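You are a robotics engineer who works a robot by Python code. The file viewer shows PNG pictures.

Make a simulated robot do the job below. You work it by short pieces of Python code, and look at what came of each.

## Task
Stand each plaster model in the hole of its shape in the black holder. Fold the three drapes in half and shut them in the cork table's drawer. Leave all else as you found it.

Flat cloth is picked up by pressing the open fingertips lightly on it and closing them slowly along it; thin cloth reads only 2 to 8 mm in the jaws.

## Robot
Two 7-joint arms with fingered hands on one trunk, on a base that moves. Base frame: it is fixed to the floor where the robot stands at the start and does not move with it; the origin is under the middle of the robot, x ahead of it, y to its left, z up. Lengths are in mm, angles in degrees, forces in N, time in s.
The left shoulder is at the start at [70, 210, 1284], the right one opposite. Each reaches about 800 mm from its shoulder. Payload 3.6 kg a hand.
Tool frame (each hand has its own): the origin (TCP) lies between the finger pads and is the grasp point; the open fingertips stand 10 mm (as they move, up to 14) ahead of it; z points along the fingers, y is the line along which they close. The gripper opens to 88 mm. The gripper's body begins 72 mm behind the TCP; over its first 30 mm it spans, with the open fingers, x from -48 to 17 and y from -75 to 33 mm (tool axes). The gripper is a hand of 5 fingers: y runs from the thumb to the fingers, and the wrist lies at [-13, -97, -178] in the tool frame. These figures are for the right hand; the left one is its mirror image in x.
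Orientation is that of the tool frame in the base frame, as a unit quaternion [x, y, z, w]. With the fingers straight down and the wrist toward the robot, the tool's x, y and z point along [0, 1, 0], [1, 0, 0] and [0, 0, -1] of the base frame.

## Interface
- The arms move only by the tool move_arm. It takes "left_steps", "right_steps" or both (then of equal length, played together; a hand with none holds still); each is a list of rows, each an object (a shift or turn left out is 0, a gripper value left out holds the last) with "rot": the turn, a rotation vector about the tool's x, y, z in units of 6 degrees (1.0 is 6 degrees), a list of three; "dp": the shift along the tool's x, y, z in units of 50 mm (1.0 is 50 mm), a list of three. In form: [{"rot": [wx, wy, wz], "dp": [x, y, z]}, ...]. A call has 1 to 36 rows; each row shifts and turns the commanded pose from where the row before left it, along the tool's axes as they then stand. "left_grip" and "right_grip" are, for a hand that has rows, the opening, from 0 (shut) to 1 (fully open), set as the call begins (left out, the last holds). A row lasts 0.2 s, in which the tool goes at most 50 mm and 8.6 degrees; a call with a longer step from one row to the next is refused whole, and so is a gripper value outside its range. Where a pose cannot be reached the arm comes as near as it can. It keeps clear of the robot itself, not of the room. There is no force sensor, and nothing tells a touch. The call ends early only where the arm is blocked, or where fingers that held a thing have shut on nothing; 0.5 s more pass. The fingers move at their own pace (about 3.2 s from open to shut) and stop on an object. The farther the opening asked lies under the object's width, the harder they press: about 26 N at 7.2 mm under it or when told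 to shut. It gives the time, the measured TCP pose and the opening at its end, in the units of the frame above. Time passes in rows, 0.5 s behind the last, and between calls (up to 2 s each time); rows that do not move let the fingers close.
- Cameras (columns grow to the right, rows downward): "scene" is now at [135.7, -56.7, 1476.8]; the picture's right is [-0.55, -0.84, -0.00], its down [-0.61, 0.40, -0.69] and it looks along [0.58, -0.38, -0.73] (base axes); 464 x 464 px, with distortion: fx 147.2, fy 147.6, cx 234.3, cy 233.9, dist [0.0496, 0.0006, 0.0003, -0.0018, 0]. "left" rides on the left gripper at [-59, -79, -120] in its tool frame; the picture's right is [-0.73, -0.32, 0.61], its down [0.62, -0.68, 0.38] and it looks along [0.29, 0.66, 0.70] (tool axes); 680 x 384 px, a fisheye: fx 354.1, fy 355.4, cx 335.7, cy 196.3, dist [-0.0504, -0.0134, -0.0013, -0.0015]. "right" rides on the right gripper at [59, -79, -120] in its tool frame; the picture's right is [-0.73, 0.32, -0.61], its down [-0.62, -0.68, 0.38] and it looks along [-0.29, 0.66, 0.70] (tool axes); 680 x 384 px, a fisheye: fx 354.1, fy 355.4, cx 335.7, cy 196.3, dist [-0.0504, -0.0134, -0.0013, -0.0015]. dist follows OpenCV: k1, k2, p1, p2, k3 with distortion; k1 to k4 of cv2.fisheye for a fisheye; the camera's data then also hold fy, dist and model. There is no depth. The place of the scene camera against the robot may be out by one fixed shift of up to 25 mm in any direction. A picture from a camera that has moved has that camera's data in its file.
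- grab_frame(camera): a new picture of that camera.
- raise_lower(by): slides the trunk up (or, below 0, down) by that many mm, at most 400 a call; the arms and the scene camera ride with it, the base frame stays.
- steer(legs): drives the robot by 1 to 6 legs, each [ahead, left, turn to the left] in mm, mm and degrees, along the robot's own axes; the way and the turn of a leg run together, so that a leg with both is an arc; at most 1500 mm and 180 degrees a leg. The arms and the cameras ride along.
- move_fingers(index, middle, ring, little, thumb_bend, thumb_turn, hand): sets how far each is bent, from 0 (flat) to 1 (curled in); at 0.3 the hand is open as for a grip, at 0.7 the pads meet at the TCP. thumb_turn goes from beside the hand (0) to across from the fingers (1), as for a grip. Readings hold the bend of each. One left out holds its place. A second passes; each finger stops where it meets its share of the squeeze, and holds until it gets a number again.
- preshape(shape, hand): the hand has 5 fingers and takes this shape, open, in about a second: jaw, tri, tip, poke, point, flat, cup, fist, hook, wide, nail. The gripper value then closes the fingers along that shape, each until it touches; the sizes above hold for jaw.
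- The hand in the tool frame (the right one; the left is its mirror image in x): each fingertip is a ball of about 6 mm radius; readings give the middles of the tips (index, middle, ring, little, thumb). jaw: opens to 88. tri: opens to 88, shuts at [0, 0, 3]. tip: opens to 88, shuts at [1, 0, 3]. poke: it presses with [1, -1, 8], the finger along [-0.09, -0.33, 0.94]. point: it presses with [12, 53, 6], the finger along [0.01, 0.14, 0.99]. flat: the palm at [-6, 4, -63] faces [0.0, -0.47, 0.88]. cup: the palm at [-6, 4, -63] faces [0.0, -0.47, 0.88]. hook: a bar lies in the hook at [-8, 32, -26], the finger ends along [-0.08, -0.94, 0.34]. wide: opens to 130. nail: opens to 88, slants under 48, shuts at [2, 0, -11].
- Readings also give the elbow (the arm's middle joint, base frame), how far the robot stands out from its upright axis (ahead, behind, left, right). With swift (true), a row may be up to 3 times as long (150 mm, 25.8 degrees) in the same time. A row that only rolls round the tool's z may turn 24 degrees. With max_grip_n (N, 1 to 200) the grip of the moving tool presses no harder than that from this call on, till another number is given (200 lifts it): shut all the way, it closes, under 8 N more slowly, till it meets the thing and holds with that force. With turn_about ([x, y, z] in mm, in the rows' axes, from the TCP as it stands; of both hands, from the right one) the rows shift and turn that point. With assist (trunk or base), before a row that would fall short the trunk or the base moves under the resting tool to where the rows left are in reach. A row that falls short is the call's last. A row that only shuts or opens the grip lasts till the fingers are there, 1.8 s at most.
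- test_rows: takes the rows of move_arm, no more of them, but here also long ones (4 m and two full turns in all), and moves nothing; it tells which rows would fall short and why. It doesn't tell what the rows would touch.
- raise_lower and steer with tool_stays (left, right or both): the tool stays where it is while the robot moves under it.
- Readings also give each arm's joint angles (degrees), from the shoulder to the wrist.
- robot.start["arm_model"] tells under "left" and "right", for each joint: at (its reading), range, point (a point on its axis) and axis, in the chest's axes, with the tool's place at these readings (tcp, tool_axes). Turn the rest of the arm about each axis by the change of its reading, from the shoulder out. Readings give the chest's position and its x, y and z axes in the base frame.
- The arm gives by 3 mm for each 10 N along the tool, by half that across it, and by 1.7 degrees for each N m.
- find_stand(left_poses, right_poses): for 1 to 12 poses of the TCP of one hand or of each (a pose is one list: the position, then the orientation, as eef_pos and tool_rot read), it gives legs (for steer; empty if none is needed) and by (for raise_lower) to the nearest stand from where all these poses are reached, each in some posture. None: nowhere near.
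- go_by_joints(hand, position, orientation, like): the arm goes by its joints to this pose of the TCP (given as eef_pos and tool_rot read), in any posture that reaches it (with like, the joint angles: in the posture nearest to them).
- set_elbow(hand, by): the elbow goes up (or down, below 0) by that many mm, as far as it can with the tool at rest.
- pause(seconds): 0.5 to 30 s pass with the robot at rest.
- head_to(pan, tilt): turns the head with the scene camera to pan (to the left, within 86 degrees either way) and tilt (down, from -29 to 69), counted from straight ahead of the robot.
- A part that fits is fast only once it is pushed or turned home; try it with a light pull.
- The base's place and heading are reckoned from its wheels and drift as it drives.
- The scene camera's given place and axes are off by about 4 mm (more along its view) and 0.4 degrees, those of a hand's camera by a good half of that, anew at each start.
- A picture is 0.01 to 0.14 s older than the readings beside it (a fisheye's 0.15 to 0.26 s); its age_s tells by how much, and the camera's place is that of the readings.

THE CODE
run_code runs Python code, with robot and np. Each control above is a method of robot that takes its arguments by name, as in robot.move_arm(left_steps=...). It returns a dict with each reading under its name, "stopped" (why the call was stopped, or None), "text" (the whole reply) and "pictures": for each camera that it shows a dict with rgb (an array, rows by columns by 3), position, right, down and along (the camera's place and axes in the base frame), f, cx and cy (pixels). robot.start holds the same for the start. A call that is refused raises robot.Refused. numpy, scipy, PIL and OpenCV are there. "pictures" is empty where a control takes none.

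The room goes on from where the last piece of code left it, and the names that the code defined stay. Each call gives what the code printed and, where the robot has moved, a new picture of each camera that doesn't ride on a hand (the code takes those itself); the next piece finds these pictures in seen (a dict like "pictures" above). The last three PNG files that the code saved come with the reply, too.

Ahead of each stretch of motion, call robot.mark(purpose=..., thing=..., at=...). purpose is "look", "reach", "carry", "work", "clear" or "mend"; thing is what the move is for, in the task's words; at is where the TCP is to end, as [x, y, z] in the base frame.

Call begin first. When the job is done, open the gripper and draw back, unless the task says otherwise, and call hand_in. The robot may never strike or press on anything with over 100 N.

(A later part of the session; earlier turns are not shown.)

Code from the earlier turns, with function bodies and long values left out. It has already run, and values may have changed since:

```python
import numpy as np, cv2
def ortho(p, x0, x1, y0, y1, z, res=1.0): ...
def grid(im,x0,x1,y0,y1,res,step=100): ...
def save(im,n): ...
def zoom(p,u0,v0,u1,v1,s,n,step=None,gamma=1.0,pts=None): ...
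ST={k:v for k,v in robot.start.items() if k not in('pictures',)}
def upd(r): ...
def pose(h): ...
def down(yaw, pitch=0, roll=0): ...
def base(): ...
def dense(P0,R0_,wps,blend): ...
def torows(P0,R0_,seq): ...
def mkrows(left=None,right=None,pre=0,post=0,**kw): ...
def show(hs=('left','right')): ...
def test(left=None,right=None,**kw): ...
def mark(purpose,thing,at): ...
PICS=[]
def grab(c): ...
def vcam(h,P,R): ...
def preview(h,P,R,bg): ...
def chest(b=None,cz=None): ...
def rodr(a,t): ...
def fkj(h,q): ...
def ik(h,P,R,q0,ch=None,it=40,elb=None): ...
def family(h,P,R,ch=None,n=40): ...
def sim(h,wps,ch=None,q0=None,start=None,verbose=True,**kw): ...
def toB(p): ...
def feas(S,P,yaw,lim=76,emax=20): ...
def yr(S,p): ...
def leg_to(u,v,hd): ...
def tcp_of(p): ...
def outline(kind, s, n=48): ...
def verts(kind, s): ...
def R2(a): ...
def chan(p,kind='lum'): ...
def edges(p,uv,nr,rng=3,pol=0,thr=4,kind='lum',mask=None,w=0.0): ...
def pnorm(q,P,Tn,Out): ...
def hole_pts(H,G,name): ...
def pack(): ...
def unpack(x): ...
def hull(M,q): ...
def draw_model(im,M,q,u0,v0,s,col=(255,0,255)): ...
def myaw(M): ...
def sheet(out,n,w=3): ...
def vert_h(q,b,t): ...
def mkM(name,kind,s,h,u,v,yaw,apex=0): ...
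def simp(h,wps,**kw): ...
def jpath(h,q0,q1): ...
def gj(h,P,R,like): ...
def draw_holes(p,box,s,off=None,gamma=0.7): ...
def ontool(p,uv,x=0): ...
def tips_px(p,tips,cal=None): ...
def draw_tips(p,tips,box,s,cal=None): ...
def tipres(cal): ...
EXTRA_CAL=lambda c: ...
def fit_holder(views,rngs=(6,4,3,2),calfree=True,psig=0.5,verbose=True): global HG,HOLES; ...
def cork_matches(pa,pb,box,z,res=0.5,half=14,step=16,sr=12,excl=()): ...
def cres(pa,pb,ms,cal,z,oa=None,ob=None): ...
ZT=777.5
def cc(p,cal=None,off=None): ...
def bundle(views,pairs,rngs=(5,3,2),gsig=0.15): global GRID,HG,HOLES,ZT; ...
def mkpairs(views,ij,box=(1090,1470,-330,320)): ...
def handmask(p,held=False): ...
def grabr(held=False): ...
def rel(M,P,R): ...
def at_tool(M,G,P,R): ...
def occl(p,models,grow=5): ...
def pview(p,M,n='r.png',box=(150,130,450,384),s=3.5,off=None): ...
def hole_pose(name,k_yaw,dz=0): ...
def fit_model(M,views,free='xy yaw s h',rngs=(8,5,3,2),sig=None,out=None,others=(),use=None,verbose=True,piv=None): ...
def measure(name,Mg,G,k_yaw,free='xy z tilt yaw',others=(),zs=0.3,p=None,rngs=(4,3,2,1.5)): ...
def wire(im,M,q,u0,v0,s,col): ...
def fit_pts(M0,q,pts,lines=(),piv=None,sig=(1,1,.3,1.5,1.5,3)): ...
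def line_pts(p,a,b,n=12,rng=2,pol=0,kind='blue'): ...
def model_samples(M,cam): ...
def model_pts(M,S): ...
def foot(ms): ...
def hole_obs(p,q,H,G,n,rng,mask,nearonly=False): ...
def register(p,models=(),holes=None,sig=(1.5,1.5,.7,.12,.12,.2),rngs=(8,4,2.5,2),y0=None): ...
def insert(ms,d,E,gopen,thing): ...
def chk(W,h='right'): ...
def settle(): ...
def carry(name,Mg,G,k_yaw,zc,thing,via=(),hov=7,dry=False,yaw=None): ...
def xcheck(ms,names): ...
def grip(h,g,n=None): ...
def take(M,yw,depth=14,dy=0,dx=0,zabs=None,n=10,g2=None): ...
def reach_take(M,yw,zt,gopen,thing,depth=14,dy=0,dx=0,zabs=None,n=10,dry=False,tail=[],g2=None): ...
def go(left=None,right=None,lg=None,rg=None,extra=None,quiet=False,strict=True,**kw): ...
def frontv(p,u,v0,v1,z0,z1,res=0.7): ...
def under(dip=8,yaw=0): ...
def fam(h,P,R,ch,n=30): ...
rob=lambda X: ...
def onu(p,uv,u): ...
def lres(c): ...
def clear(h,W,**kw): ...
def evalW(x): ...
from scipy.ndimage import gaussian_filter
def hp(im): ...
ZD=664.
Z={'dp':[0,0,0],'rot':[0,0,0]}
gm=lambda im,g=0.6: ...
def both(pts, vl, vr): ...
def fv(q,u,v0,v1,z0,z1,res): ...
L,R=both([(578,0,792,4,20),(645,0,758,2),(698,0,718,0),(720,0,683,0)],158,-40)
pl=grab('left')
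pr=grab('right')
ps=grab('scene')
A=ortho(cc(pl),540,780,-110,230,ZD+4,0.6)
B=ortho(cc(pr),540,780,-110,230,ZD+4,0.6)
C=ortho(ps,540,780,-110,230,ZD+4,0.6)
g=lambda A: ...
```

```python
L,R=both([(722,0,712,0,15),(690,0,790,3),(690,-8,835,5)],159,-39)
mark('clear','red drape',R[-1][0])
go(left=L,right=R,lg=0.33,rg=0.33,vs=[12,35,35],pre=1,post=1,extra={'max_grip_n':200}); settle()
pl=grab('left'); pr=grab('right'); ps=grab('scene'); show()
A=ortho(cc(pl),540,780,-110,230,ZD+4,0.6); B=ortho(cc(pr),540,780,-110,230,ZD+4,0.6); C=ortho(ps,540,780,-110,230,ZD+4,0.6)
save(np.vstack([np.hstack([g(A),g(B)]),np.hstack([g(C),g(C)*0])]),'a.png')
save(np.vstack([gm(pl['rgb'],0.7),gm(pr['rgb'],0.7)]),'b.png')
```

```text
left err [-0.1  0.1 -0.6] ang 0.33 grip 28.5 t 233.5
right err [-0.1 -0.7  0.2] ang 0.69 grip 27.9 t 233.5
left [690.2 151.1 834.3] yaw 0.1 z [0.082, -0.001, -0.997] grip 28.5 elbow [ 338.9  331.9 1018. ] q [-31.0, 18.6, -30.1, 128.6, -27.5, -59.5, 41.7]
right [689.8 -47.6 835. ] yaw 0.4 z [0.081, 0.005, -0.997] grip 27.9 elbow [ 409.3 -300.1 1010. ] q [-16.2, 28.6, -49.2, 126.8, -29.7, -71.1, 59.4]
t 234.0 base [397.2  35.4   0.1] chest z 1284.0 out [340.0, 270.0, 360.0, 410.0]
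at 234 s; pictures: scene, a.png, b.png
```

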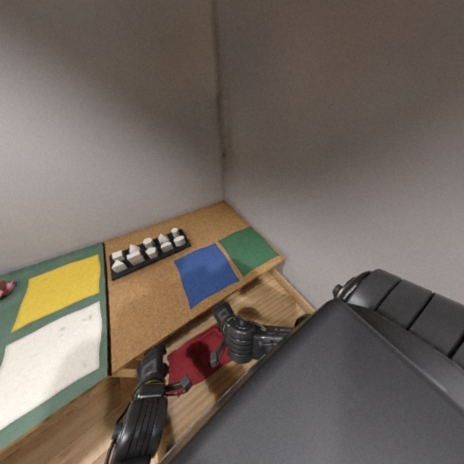

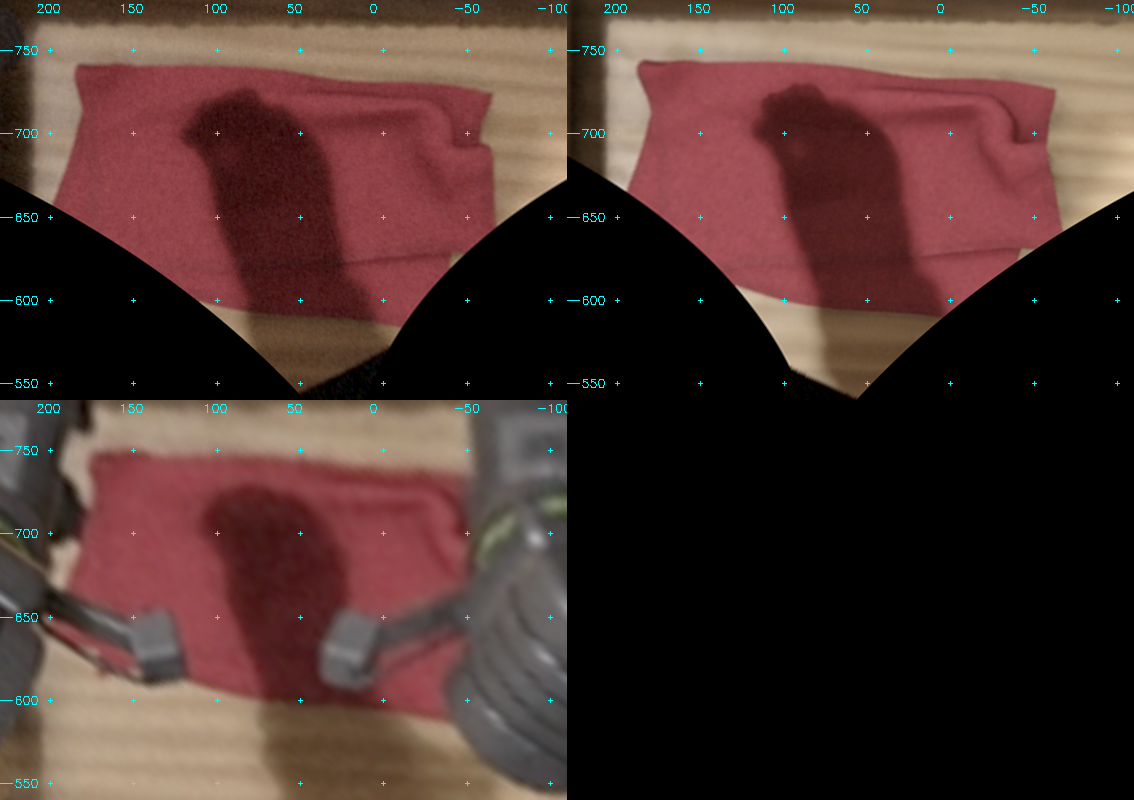

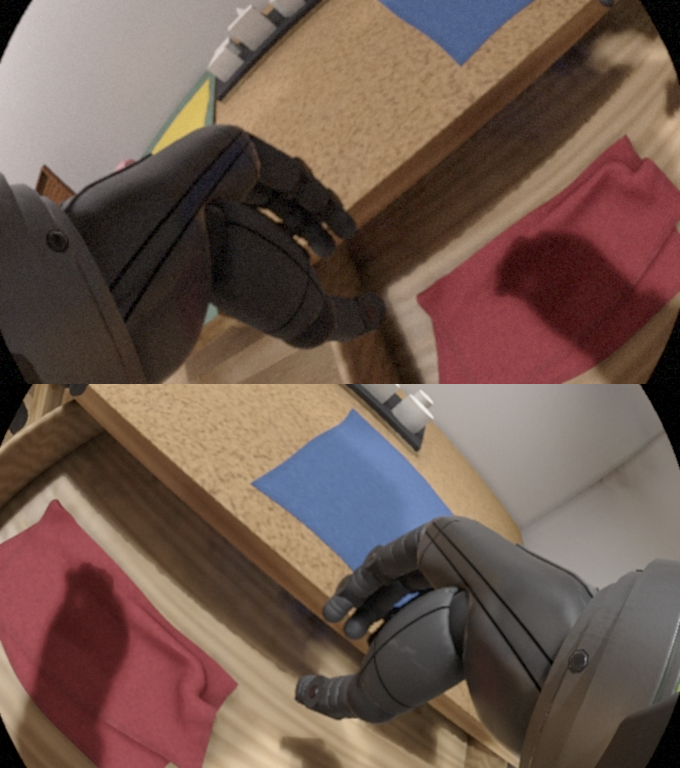

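```python
zoom(ps,140,340,240,420,9,'a.png',gamma=0.7,step=10)
A=ortho(cc(pl),560,780,-110,230,ZD+4,0.35); B=ortho(cc(pr),560,780,-110,230,ZD+4,0.35)
def enh(im):
    g_=np.log(im.astype(float).mean(2)+4); h=gaussian_filter(g_,1.5)-gaussian_filter(g_,12); return np.repeat(np.clip(128+h*900,0,255).astype(np.uint8)[...,None],3,2)
save(np.vstack([grid(enh(A),560,780,-110,230,0.35,50),grid(enh(B),560,780,-110,230,0.35,50)]),'b.png')
```

```text
at 234 s; pictures: a.png, b.png
```

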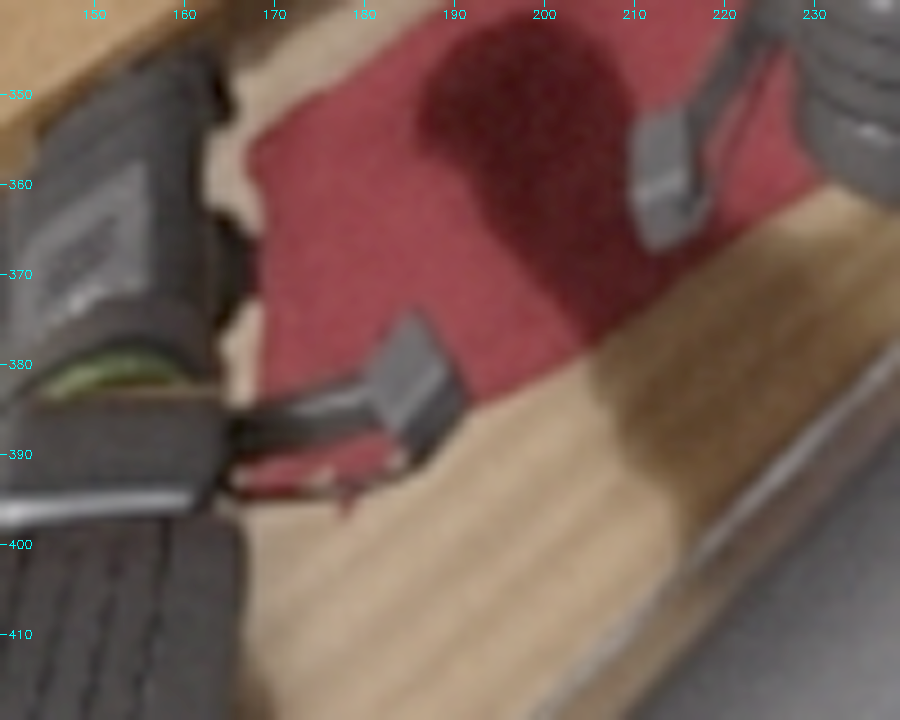

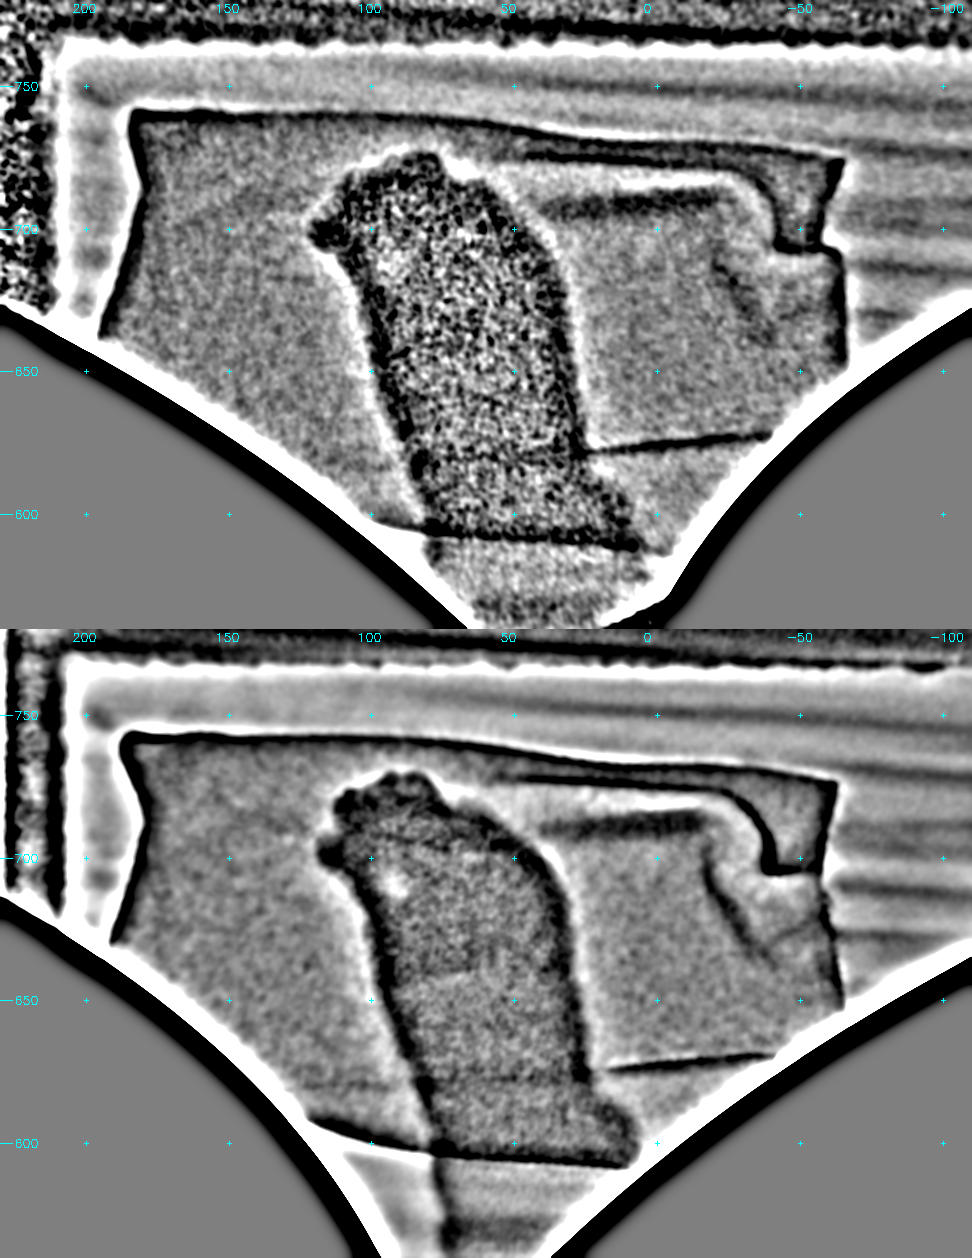

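```python
mark('mend','red drape',(655,-35,677))
go(right=[((657,-36,700),down(0),15),((655,-35,677),down(0))],rg=0.15,vs=[35,7],post=1)
show(); print(ST['right_fingertips'])
pr=grab('right'); pl=grab('left'); save(np.vstack([gm(pl['rgb'],0.7),gm(pr['rgb'],0.7)]),'b.png')
```

```text
right err [ 1.3  0.3 -0.1] ang 0.17 grip 12.3 t 236.4
left [690.1 151.2 834.3] yaw 0.1 z [0.082, -0.001, -0.997] grip 28.5 elbow [ 338.9  331.9 1018. ] q [-31.0, 18.6, -30.1, 128.5, -27.5, -59.5, 41.7]
right [656.3 -34.7 676.9] yaw 0.0 z [0.003, 0.0, -1.0] grip 12.3 elbow [ 406.5 -254.3  994. ] q [-15.8, 19.7, -50.9, 92.3, -39.7, -50.3, 74.9]
t 236.4 base [397.2  35.4   0.1] chest z 1284.2 out [340.0, 270.0, 360.0, 370.0]
[[5.2, 11.7, 2.8], [-8.8, 12.8, 3.9], [-22.5, 13.2, -0.3], [-34.9, 15.0, -9.7], [-0.1, -13.0, 3.3]]
at 236 s; pictures: scene, b.png
```

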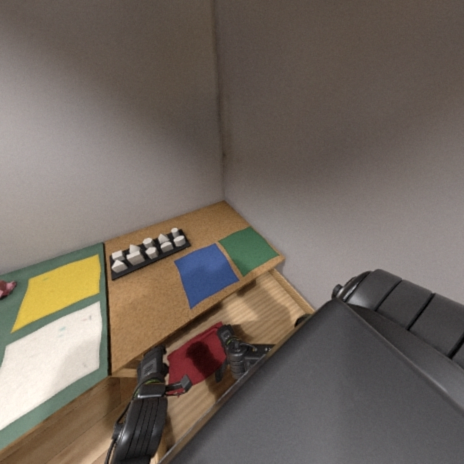

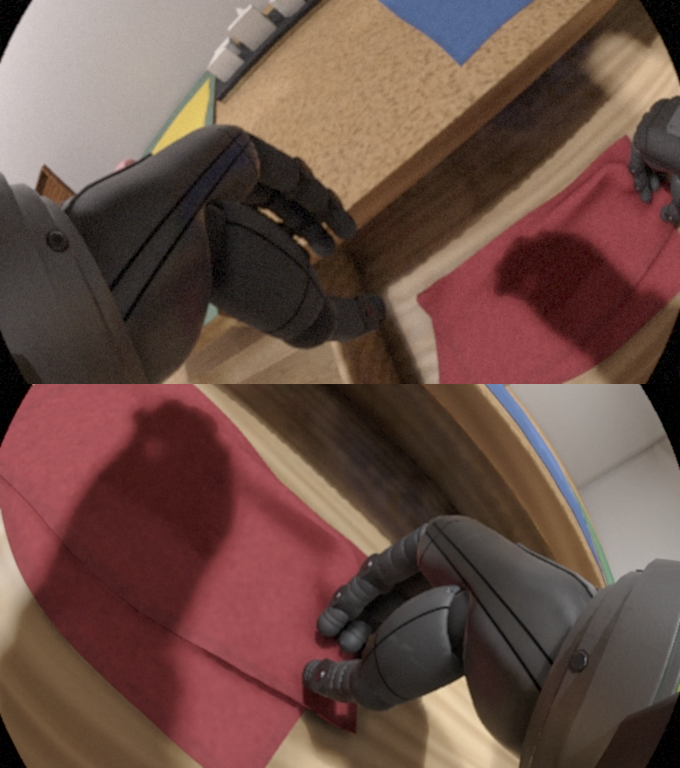

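```python
p0=pose('right')[0]
r=upd(robot.move_arm(right_steps=[{'dp':[0,0,2.5/50]}]))
print(pose('right')[0]-p0, ST['right_fingertips'], ST['chest position'])
```

```text
[-0.2  0.2 -2.2] [[5.2, 11.7, 2.8], [-8.8, 12.8, 3.9], [-22.5, 13.2, -0.3], [-34.9, 15.0, -9.7], [-0.1, -13.0, 3.3]] [388.6, -101.5, 1284.2]
at 237 s; pictures: scene
```

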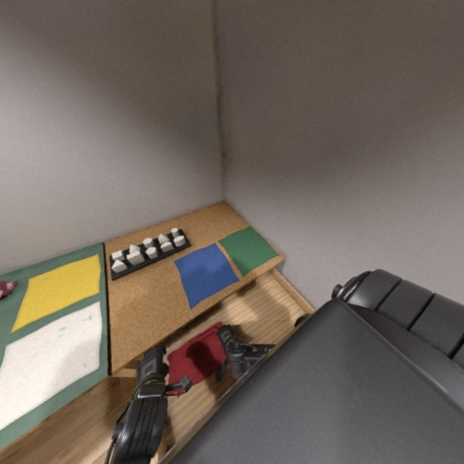

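```python
pr2=grab('right'); old=[p for p in PICS if p['cam']=='right' and abs(p['t']-234.0)<0.3][0]; pl2=grab('left')
def redness(im): 
    im=im.astype(float)+3; return np.clip((np.log(im[...,0]/im[...,1])-0.3)/0.6,0,1)
for z in np.arange(658,674,1.):
    o=[]
    for (u0,u1,v0,v1) in((715,755,40,110),(575,605,0,40)):
        A=redness(ortho(cc(pr2),u0,u1,v0,v1,z,0.5)); B=redness(ortho(cc(old),u0,u1,v0,v1,z,0.5)); C=redness(ortho(cc(pl2),u0,u1,v0,v1,z,0.5))
        o+=[(A.sum(0).mean()-B.sum(0).mean())*0.5,(A.sum(0).mean()-C.sum(0).mean())*0.5]
    print(z,np.round(o,1))
zoom(pr2,240,180,420,384,5,'a.png',gamma=0.7)
```

```text
658.0 [ 6.5  8.2  0.2 -4.9]
659.0 [ 6.2  7.9  0.3 -4.8]
660.0 [ 5.7  7.4  0.5 -4.6]
661.0 [ 5.1  6.8  0.6 -4.5]
662.0 [ 4.3  6.   0.8 -4.4]
663.0 [ 3.6  5.3  0.9 -4.2]
664.0 [ 2.8  4.6  1.  -4.1]
665.0 [ 2.1  3.8  1.2 -3.9]
666.0 [ 1.3  3.1  1.3 -3.8]
667.0 [ 0.6  2.3  1.5 -3.6]
668.0 [-0.2  1.6  1.6 -3.5]
669.0 [-0.9  0.8  1.7 -3.3]
670.0 [-1.7  0.1  1.9 -3.2]
671.0 [-2.4 -0.6  2.  -3. ]
672.0 [-3.2 -1.4  2.2 -2.9]
673.0 [-3.9 -2.1  2.3 -2.8]
at 237 s; pictures: a.png
```

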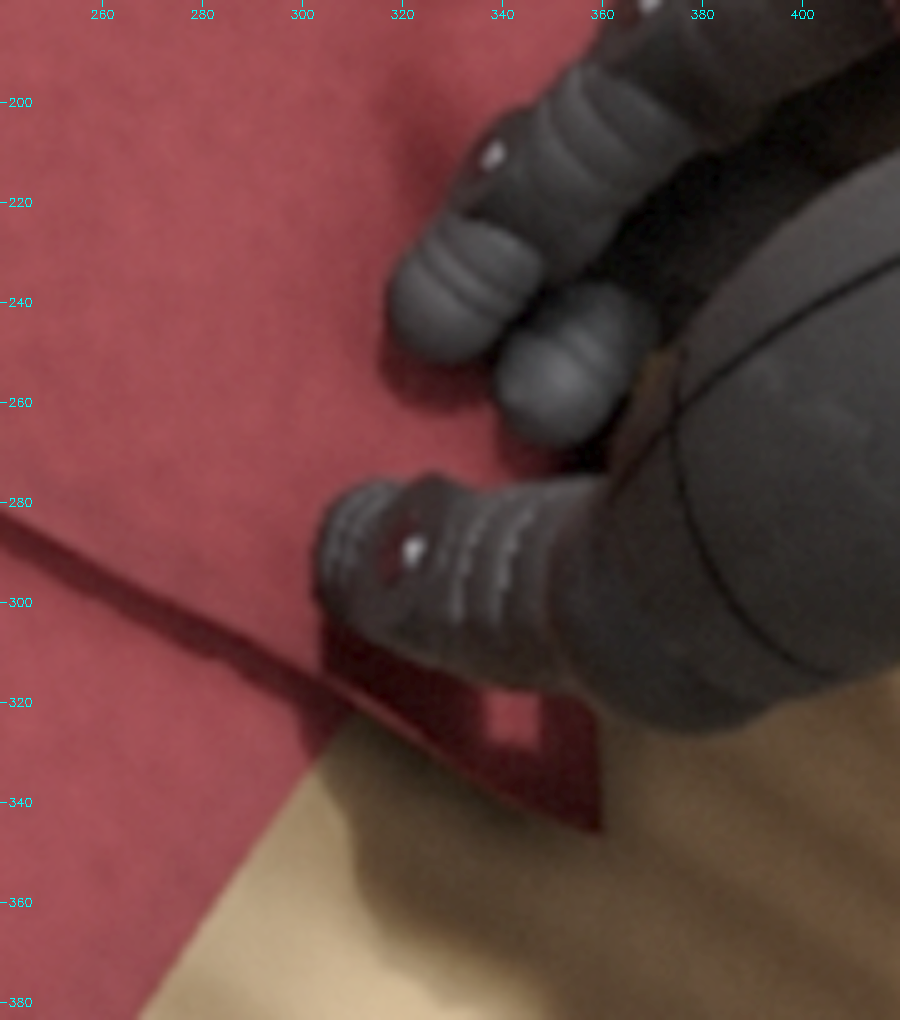

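```python
p0=pose('right')[0]
T=p0+[-40,15,-1]
mark('mend','red drape',T)
go(right=[(p0+[0,0,-1],down(0),0),(T,down(0))],vs=[2,8],post=1)
pr=grab('right'); pl=grab('left'); save(np.vstack([gm(pl['rgb'],0.7),gm(pr['rgb'],0.7)]),'b.png')
A=ortho(cc(pl),540,780,-110,230,ZD+3,0.6); B=ortho(cc(pr),540,780,-110,230,ZD+3,0.6)
save(np.hstack([g(A),g(B)]),'a.png'); show()
```

```text
right err [-0.4 -0.   0.1] ang 0.37 grip 10.5 t 239.1
left [690.  151.2 834.4] yaw 0.1 z [0.082, -0.001, -0.997] grip 28.5 elbow [ 339.9  332.3 1017.9] q [-31.0, 18.6, -30.1, 128.5, -27.5, -59.5, 41.7]
right [615.7 -19.6 673.8] yaw 0.0 z [-0.002, -0.006, -1.0] grip 10.5 elbow [ 381.5 -244.2  998. ] q [-20.4, 17.8, -52.1, 91.9, -46.6, -51.2, 78.3]
t 239.1 base [397.2  35.4   0.1] chest z 1284.2 out [340.0, 270.0, 360.0, 360.0]
at 239 s; pictures: scene, b.png, a.png
```

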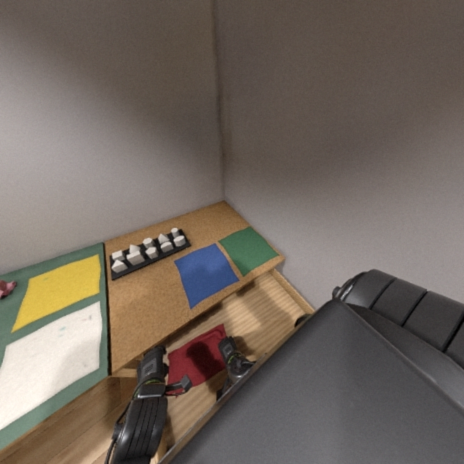

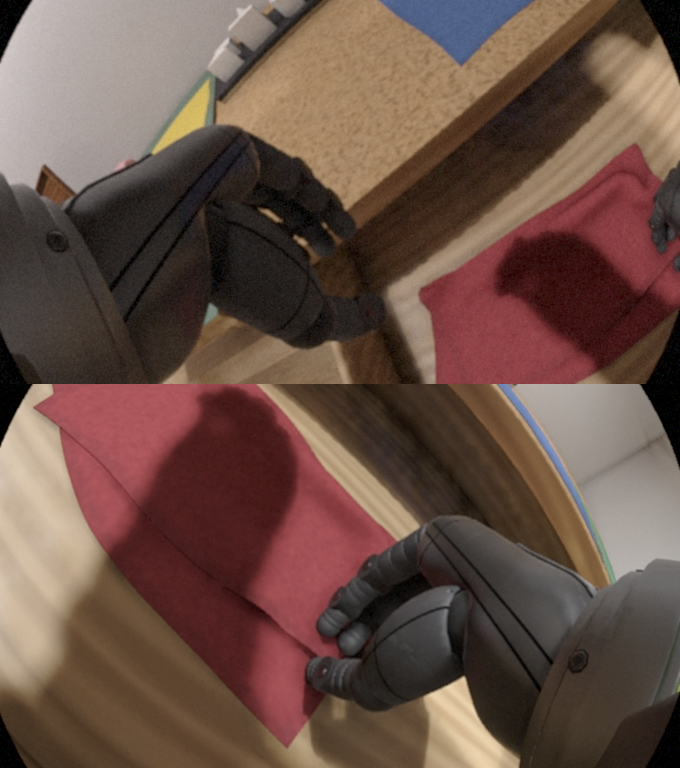

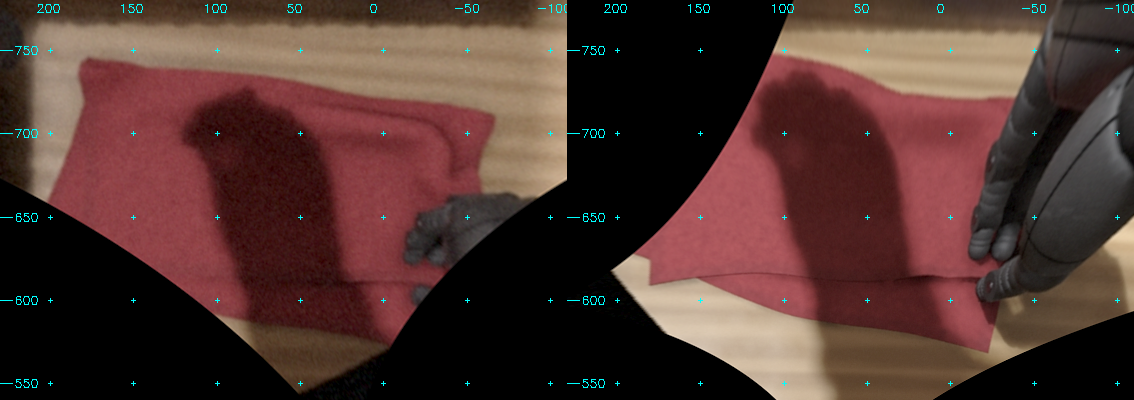

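```python
ZD=661.5
p0=pose('right')[0]
mark('mend','red drape',(636,-50,672))
go(right=[(p0+[0,0,13],down(0,1),6),((640,-52,688),down(0,5))],v=15,post=1); settle()
pr=grab('right'); pl=grab('left')
A=ortho(cc(pl),550,730,-110,70,ZD+2,0.3); B=ortho(cc(pr),550,730,-110,70,ZD+2,0.3)
g2=lambda A:grid(gm(A,0.7),550,730,-110,70,0.3,20)
save(np.hstack([g2(A),g2(B)]),'a.png'); show()
zoom(pr,200,180,460,384,4,'b.png',gamma=0.7)
```

```text
right err [ 0.3 -0.3 -0.2] ang 0.50 grip 12.3 t 240.8
left [690.  151.1 834.4] yaw 0.1 z [0.082, -0.001, -0.997] grip 28.5 elbow [ 338.9  331.9 1018. ] q [-31.0, 18.6, -30.1, 128.5, -27.5, -59.5, 41.7]
right [640.3 -52.4 687.8] yaw -0.4 z [0.083, 0.003, -0.997] grip 12.3 elbow [ 381.3 -269.9 1005. ] q [-21.2, 22.4, -49.4, 95.6, -49.2, -48.2, 81.3]
t 241.3 base [397.2  35.4   0.1] chest z 1284.2 out [340.0, 270.0, 360.0, 380.0]
at 241 s; pictures: scene, a.png, b.png
```

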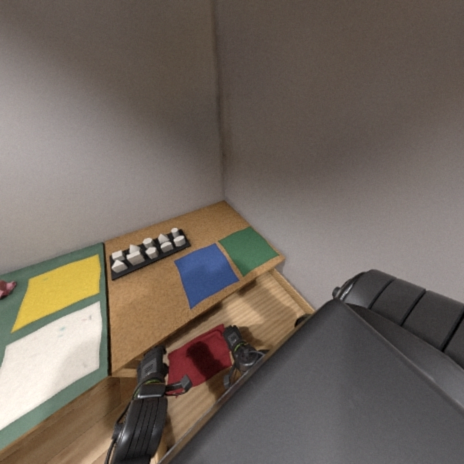

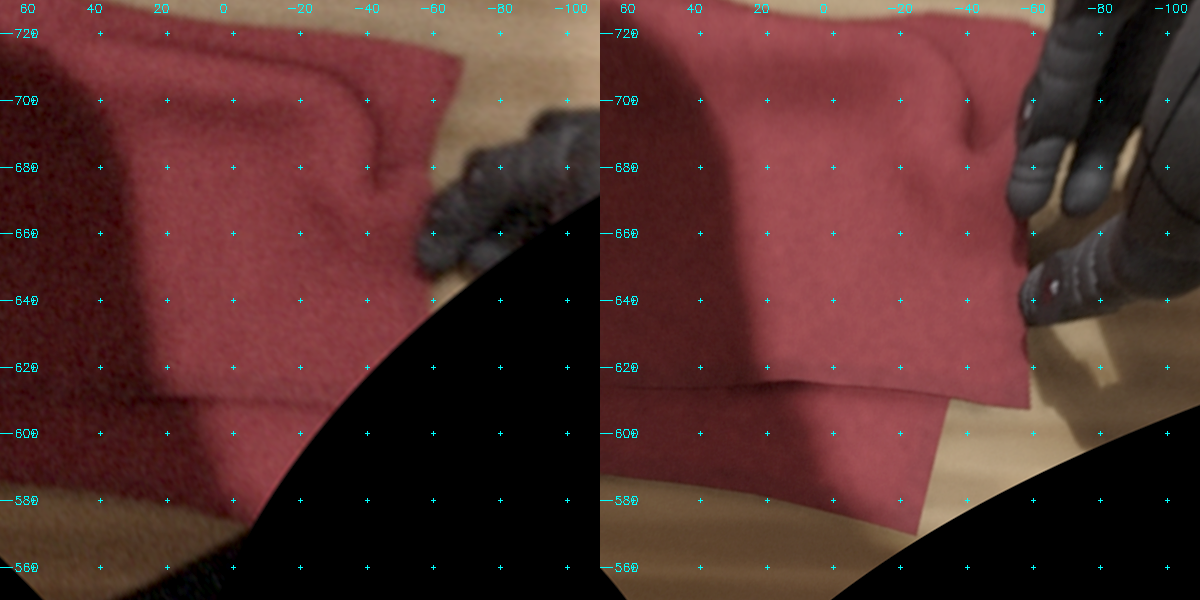

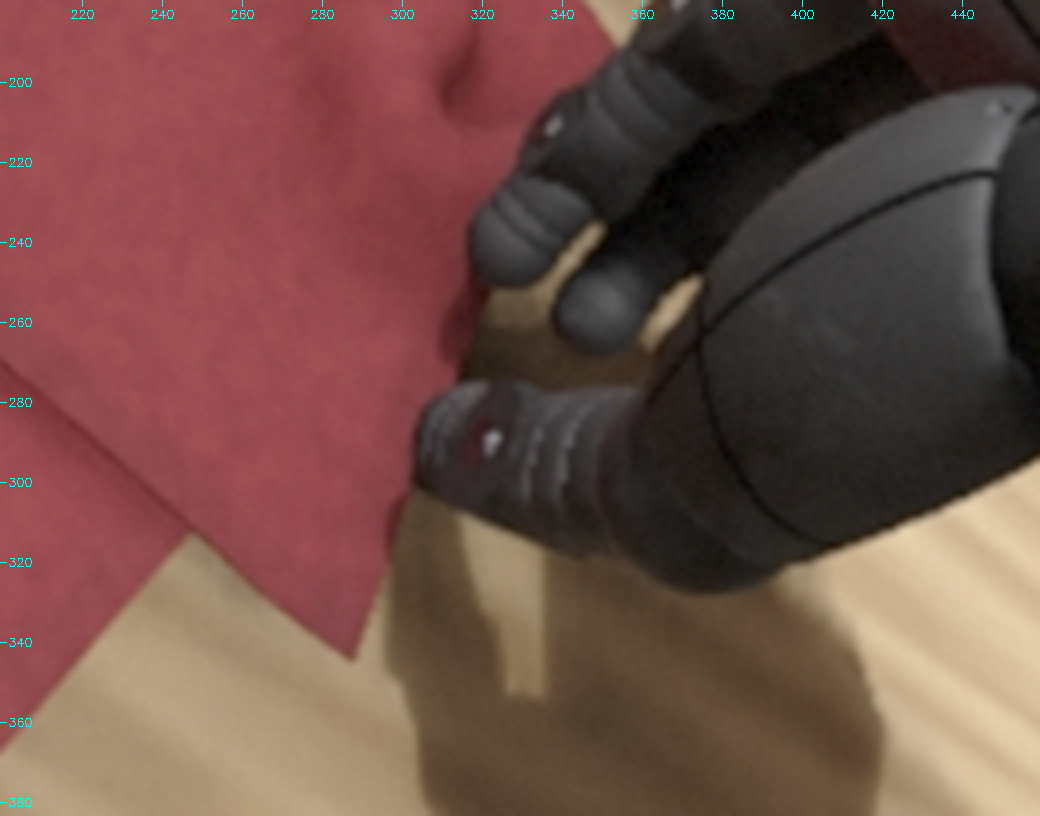

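```python
mark('mend','red drape',(591,-36,671.5))
go(right=[((630,-51,679),down(0,5),0),((630,-51,671.3),down(0,5))],vs=[12,5],post=0)
print(ST['right_fingertips'])
dz=pose('right')[0][2]-671.3
p0=pose('right')[0]
ex=max(0,1.5-dz)
print('give',dz)
go(right=[(p0+[0,0,-ex],down(0,5),0),(p0+[-39,14,-ex],down(0,5))],vs=[2,8],post=1)
pr=grab('right'); pl=grab('left')
A=ortho(cc(pl),540,780,-110,230,ZD+3,0.6); B=ortho(cc(pr),540,780,-110,230,ZD+3,0.6)
save(np.hstack([g(A),g(B)]),'a.png'); show(); save(pr['rgb'],'b.png')
```

```text
right err [-0.6  0.1  2.6] ang 0.30 grip 12.6 t 242.3
[[5.2, 11.7, 2.8], [-8.4, 12.0, 2.3], [-22.5, 13.2, -0.3], [-35.9, 15.0, -10.2], [-0.2, -12.7, 2.1]]
give 2.599999999999909
right err [1.8 0.2 0.1] ang 0.30 grip 12.3 t 244.4
left [689.9 151.2 834.4] yaw 0.1 z [0.082, -0.001, -0.997] grip 28.5 elbow [ 339.9  332.3 1017.9] q [-31.0, 18.6, -30.1, 128.5, -27.5, -59.5, 41.7]
right [592.2 -36.7 674. ] yaw 0.1 z [0.092, -0.001, -0.996] grip 12.3 elbow [ 359.8 -257.5 1009. ] q [-25.2, 20.3, -52.1, 91.4, -59.9, -48.4, 89.5]
t 244.4 base [397.2  35.4   0.1] chest z 1284.4 out [340.0, 270.0, 360.0, 370.0]
at 244 s; pictures: scene, a.png, b.png
```

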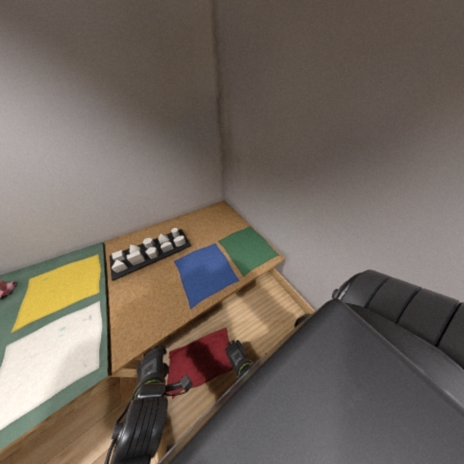

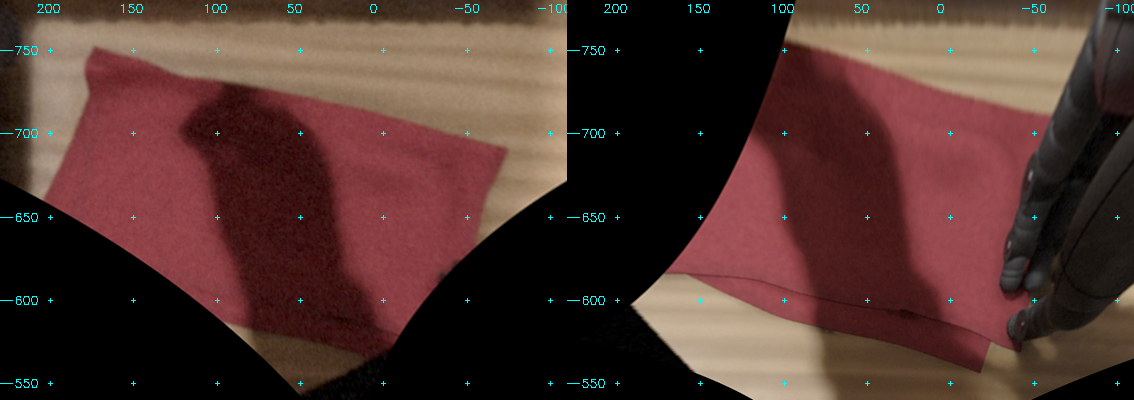

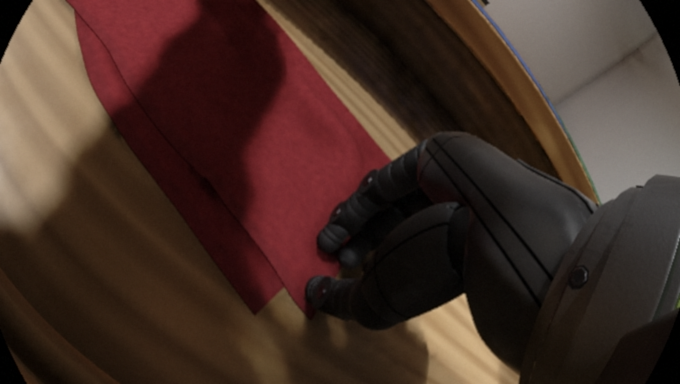

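```python
WR=[((586,-27,674),down(0,5),0),((590,-35,760),down(0,5)),((700,-110,835),down(0,5)),((946,-200,835),down(0))]
WL=[((946,-5,835),down(0))]
qR=simp('right',WR); qL=simp('left',WL)
def both2(pts,vl,vr,yl=0,yr=0):
    L=[((p[0],vl+p[1],p[2]),down(yl,p[3]))+tuple(p[4:]) for p in pts]; R=[((p[0],vr+p[1],p[2]),down(yr,p[3]))+tuple(p[4:]) for p in pts]
    return L,R
for dv in(-110,-95):
    pts=[(946,0,790,0),(945,0,900,14),(915,-12,945,24),(740,dv,930,28),(575,dv,830,8),(645,dv,758,2),(720,dv,680,0)]
    L,R=both2(pts,-5,-200)
    print(dv); simp('left',L,q0=qL,start=(np.array(WL[-1][0],float),down(0))); print(); simp('right',R,q0=qR,start=(np.array(WR[-1][0],float),down(0)))
```

```text
[586 -27 674] yaw    0 err 0.1 q [-25.  19. -53.  91. -60. -49.  89.] elb [ 356. -250. 1009.] margin j6 32
   [590 -35 760] yaw    0 err 0.0 q [-31.  26. -52. 113. -52. -58.  75.] elb [ 337. -283. 1029.] margin j6 23
   [ 700 -110  835] yaw    0 err 0.0 q [-20.  38. -40. 129. -22. -64.  61.] elb [ 403. -347. 1040.] margin j4 15
   [ 946 -200  835] yaw    0 err 0.0 q [ 22.  35. -38.  88.  20. -55.  35.] elb [ 585. -333. 1052.] margin j4 16
   [946  -5 835] yaw    0 err 0.0 q [ 22. -13. -30.  68. -21. -63.  37.] elb [ 603.  166. 1021.] margin j2 10
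-110
   [946  -5 790] yaw    0 err 0.0 q [ 24. -13. -31.  58. -23. -55.  42.] elb [ 608.  164. 1024.] margin j2 10
   [945  -5 900] yaw    0 err 0.0 q [ 16. -10. -35.  85. -30. -63.  40.] elb [ 575.  179. 1005.] margin j2 10
   [915 -17 945] yaw    0 err 0.0 q [ 10.  -9. -40.  97. -40. -64.  44.] elb [541. 182. 993.] margin j2 13
   [ 740 -115  930] yaw    0 err 0.0 q [-10. -14. -64.  97. -71. -70.  62.] elb [432. 151. 995.] margin j2 9
   [ 575 -115  830] yaw    0 err 0.0 q [-25. -10. -69.  92. -69. -75.  72.] elb [ 349.  170. 1011.] margin j6 6
   [ 645 -115  758] yaw    0 err 0.0 q [-15. -14. -58.  77. -57. -65.  71.] elb [409. 149. 999.] margin j6 8
   [ 720 -115  680] yaw    0 err 0.1 q [  3. -22. -51.  45. -54. -51.  82.] elb [ 499.  115. 1009.] margin j2 1

   [ 946 -200  790] yaw    0 err 0.0 q [ 21.  32. -39.  79.  18. -47.  35.] elb [ 586. -317. 1042.] margin j6 30
   [ 945 -200  900] yaw    0 err 0.0 q [ 15.  40. -32. 103.   9. -52.  43.] elb [ 552. -355. 1054.] margin j6 29
   [ 915 -212  945] yaw    0 err 0.0 q [  3.  45. -25. 116.  -1. -49.  51.] elb [ 506. -380. 1062.] margin j4 28
   [ 740 -310  930] yaw    0 err 0.1 q [-57.  46.  15. 130. -24. -20.  71.] elb [ 309. -398. 1148.] margin j1 9
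   [ 575 -310  830] yaw    0 err 0.2 q [-66.  15.  23. 125.  52. -21. -27.] elb [ 209. -261. 1141.] margin j1 0
   [ 645 -310  758] yaw    0 err 0.0 q [-43.  13.  19. 110.  39. -34. -23.] elb [ 284. -248. 1049.] margin j1 4
   [ 720 -310  680] yaw    0 err 0.0 q [-23.  14.  12.  85.  36. -31. -26.] elb [ 378. -250. 1001.] margin j1 26
-95
   [946  -5 790] yaw    0 err 0.0 q [ 24. -13. -31.  58. -23. -55.  42.] elb [ 608.  164. 1024.] margin j2 10
   [945  -5 900] yaw    0 err 0.0 q [ 16. -10. -35.  85. -30. -63.  40.] elb [ 575.  179. 1005.] margin j2 10
   [915 -17 945] yaw    0 err 0.0 q [ 10.  -9. -40.  97. -40. -64.  44.] elb [541. 182. 993.] margin j2 13
   [ 740 -100  930] yaw    0 err 0.0 q [-11. -12. -63. 100. -71. -70.  61.] elb [426. 162. 992.] margin j6 11
   [ 575 -100  830] yaw    0 err 0.0 q [-26.  -8. -68.  95. -69. -74.  71.] elb [ 343.  183. 1010.] margin j6 7
   [ 645 -100  758] yaw    0 err 0.0 q [-16. -12. -58.  81. -56. -65.  69.] elb [403. 162. 996.] margin j6 9
   [ 720 -100  680] yaw    0 err 0.1 q [  1. -19. -50.  50. -52. -52.  79.] elb [ 490.  130. 1001.] margin j2 4

   [ 946 -200  790] yaw    0 err 0.0 q [ 21.  32. -39.  79.  18. -47.  35.] elb [ 586. -317. 1042.] margin j6 30
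   [ 945 -200  900] yaw    0 err 0.0 q [ 15.  40. -32. 103.   9. -52.  43.] elb [ 552. -355. 1054.] margin j6 29
   [ 915 -212  945] yaw    0 err 0.0 q [  3.  45. -25. 116.  -1. -49.  51.] elb [ 506. -380. 1062.] margin j4 28
   [ 740 -295  930] yaw    0 err 0.2 q [-55.  46.  12. 132. -26. -23.  71.] elb [ 312. -397. 1144.] margin j1 11
   [ 575 -295  830] yaw    0 err 0.2 q [-66.  13.  22. 126.  48. -22. -26.] elb [ 207. -249. 1138.] margin j1 0
   [ 645 -295  758] yaw    0 err 0.0 q [-43.  10.  18. 111.  36. -35. -23.] elb [ 282. -235. 1046.] margin j1 4
   [ 720 -295  680] yaw    0 err 0.0 q [-23.  11.  12.  87.  33. -32. -25.] elb [ 376. -238.  998.] margin j1 26
at 244 s; pictures: none, as the robot has not moved
```

```python
p0=pose('right')[0]
mark('clear','red drape',(592,-32,770))
go(right=[(p0+[-7,9,0],down(0,5),0),(p0+[-7,9,14],down(0,5),5),((600,-32,775),down(0,5))],vs=[6,14,40],quiet=True)
mark('reach','blue drape',(946,-200,835))
WR=[((690,-85,838),down(0,5),60),((946,-200,838),down(0))]; WL=[((946,-7,838),down(0))]
go(left=WL,right=WR,lg=0.4,rg=0.4,v=45,post=1); settle(); show()
pl=grab('left'); pr=grab('right'); ps=grab('scene')
A=ortho(cc(pl),780,1140,-270,70,ZT+1.5,0.6); B=ortho(cc(pr),780,1140,-270,70,ZT+1.5,0.6)
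save(np.hstack([grid(gm(A,0.8),780,1140,-270,70,0.6,50),grid(gm(B,0.8),780,1140,-270,70,0.6,50)]),'a.png')
C=ortho(ps,520,780,-110,240,ZD+3,0.4); save(grid(gm(C,0.7),520,780,-110,240,0.4,50),'b.png')
print(ST['left_fingertips'],ST['right_fingertips'])
```

```text
left err [ 0.7 -0.9  0.1] ang 0.25 grip 33.6 t 250.4
right err [-0.5 -1.7 -0.7] ang 0.43 grip 34.2 t 250.4
left [946.7  -7.9 838.1] yaw -0.1 z [0.002, 0.003, -1.0] grip 33.6 elbow [ 637.7  209.8 1029. ] q [29.7, -2.9, -48.6, 70.5, -8.3, -67.9, 51.2]
right [ 945.4 -201.7  837.5] yaw -0.4 z [-0.006, 0.002, -1.0] grip 34.2 elbow [ 582.3 -334.  1047. ] q [20.2, 34.7, -35.2, 90.0, 19.3, -56.8, 34.9]
t 250.9 base [397.2  35.4   0.1] chest z 1284.8 out [600.0, 270.0, 270.0, 450.0]
[[-5.2, 22.8, 2.3], [9.9, 22.7, 4.0], [23.2, 23.7, -0.1], [36.2, 25.5, -11.1], [0.2, -23.8, 2.7]] [[4.8, 22.9, 3.7], [-8.8, 23.6, 2.6], [-23.3, 23.5, 0.0], [-36.2, 25.8, -9.7], [-0.3, -23.8, 2.7]]
at 251 s; pictures: scene, a.png, b.png
```

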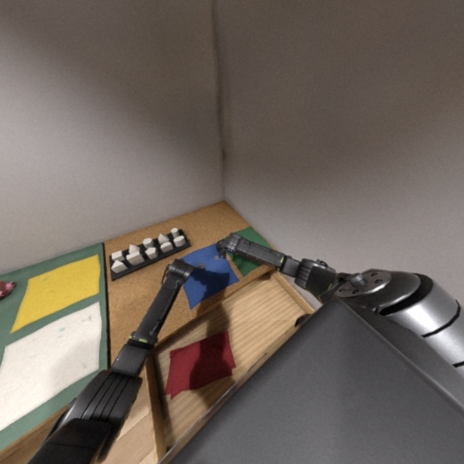

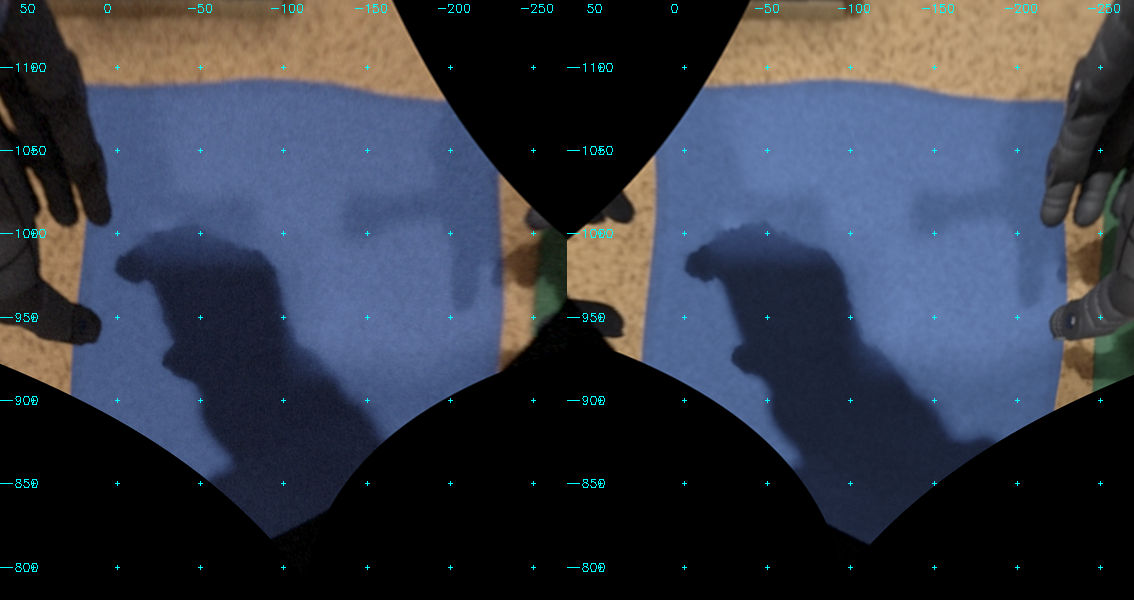

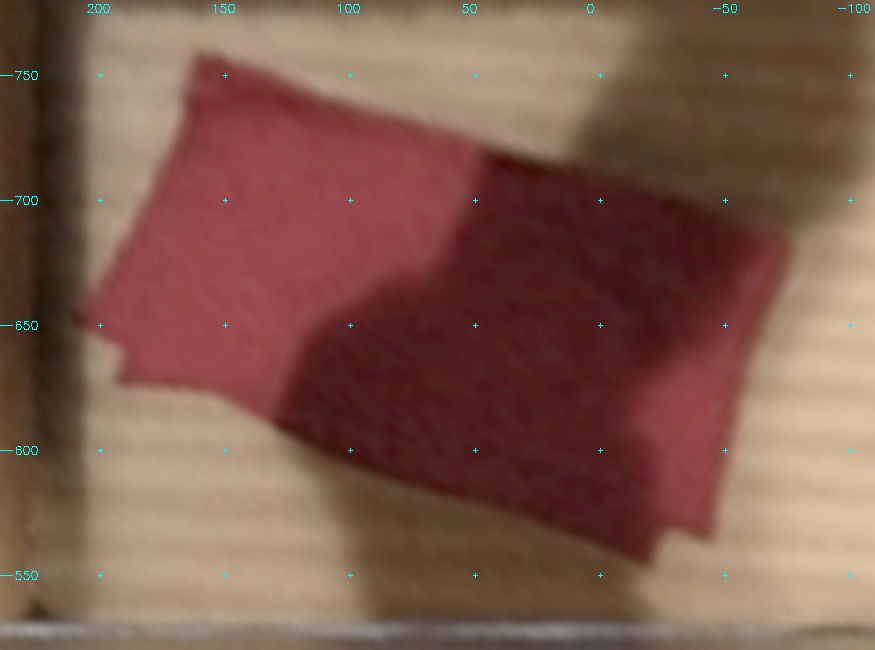

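```python
mark('reach','blue drape',(941,-201,787))
Rb=down(-2.5)
go(left=[((950.5,-4,800),Rb,0),((950.5,-4,787),Rb)],right=[((941,-201,800),Rb,0),((941,-201,787),Rb)],vs=[25,7],post=1)
show(); print(ST['left_fingertips'],ST['right_fingertips'])
```

```text
left err [-0.2  0.1  3.1] ang 0.18 grip 35.1 t 252.4
right err [0.  0.1 3.3] ang 0.24 grip 35.1 t 252.4
left [950.3  -3.9 790.1] yaw -2.4 z [0.003, 0.0, -1.0] grip 35.1 elbow [ 652.8  215.2 1039. ] q [33.6, -1.5, -56.9, 59.0, -3.5, -57.2, 56.8]
right [ 941.  -200.9  790.3] yaw -2.4 z [0.003, -0.002, -1.0] grip 35.1 elbow [ 577.7 -315.4 1034. ] q [18.5, 30.8, -36.0, 81.8, 14.0, -50.0, 37.2]
t 252.4 base [397.2  35.4   0.1] chest z 1284.5 out [600.0, 270.0, 270.0, 430.0]
[[-5.2, 22.8, 2.3], [8.9, 22.6, 3.0], [23.2, 23.7, -0.1], [36.2, 25.5, -11.1], [0.2, -23.8, 2.7]] [[4.8, 22.9, 3.7], [-8.8, 24.2, 2.8], [-23.3, 23.5, 0.0], [-36.2, 25.8, -9.7], [0.4, -24.3, 1.5]]
at 252 s; pictures: scene
```

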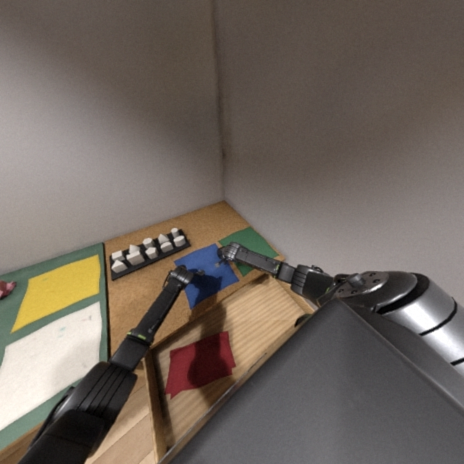

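```python
mark('work','blue drape',(941,-201,787))
r=upd(robot.move_arm(left_steps=[Z]*7,right_steps=[Z]*7,left_grip=0.0,right_grip=0.0,max_grip_n=200))
print(r['stopped']); show(); print(ST['left_fingertips'],ST['right_fingertips'])
pl=grab('left'); pr=grab('right'); ps=grab('scene'); save(np.vstack([gm(pl['rgb'],0.7),pr['rgb']]),'b.png')
A=ortho(cc(pl),780,1140,-270,70,ZT+1.5,0.6); B=ortho(cc(pr),780,1140,-270,70,ZT+1.5,0.6); C=ortho(ps,780,1140,-270,70,ZT+1.5,0.6); D=ortho(PICS[82],780,1140,-270,70,ZT+1.5,0.6)
g3=lambda A:grid(gm(A,0.8),780,1140,-270,70,0.6,50)
save(np.vstack([np.hstack([g3(A),g3(B)]),np.hstack([g3(C),g3(D)])]),'a.png')
```

```text
None
left [949.6  -4.6 789.9] yaw -2.4 z [-0.001, -0.002, -1.0] grip 0.0 elbow [ 651.8  214.9 1038. ] q [33.6, -1.5, -56.9, 59.1, -3.4, -57.3, 56.7]
right [ 941.4 -200.9  789.9] yaw -2.4 z [0.003, -0.002, -1.0] grip 0.0 elbow [ 578.7 -315.1 1034. ] q [18.6, 30.7, -36.0, 81.7, 14.1, -49.9, 37.1]
t 255.8 base [397.2  35.4   0.1] chest z 1284.3 out [590.0, 270.0, 270.0, 430.0]
[[-6.3, 0.4, 3.4], [9.0, -3.7, 1.9], [23.2, -1.8, 0.1], [36.5, 0.5, -9.6], [-1.2, -9.1, 2.8]] [[4.2, 0.7, 3.0], [-10.3, -2.0, 2.6], [-22.7, -1.8, 0.1], [-35.4, 1.8, -9.9], [-0.3, -5.7, 0.9]]
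at 256 s; pictures: scene, b.png, a.png
```

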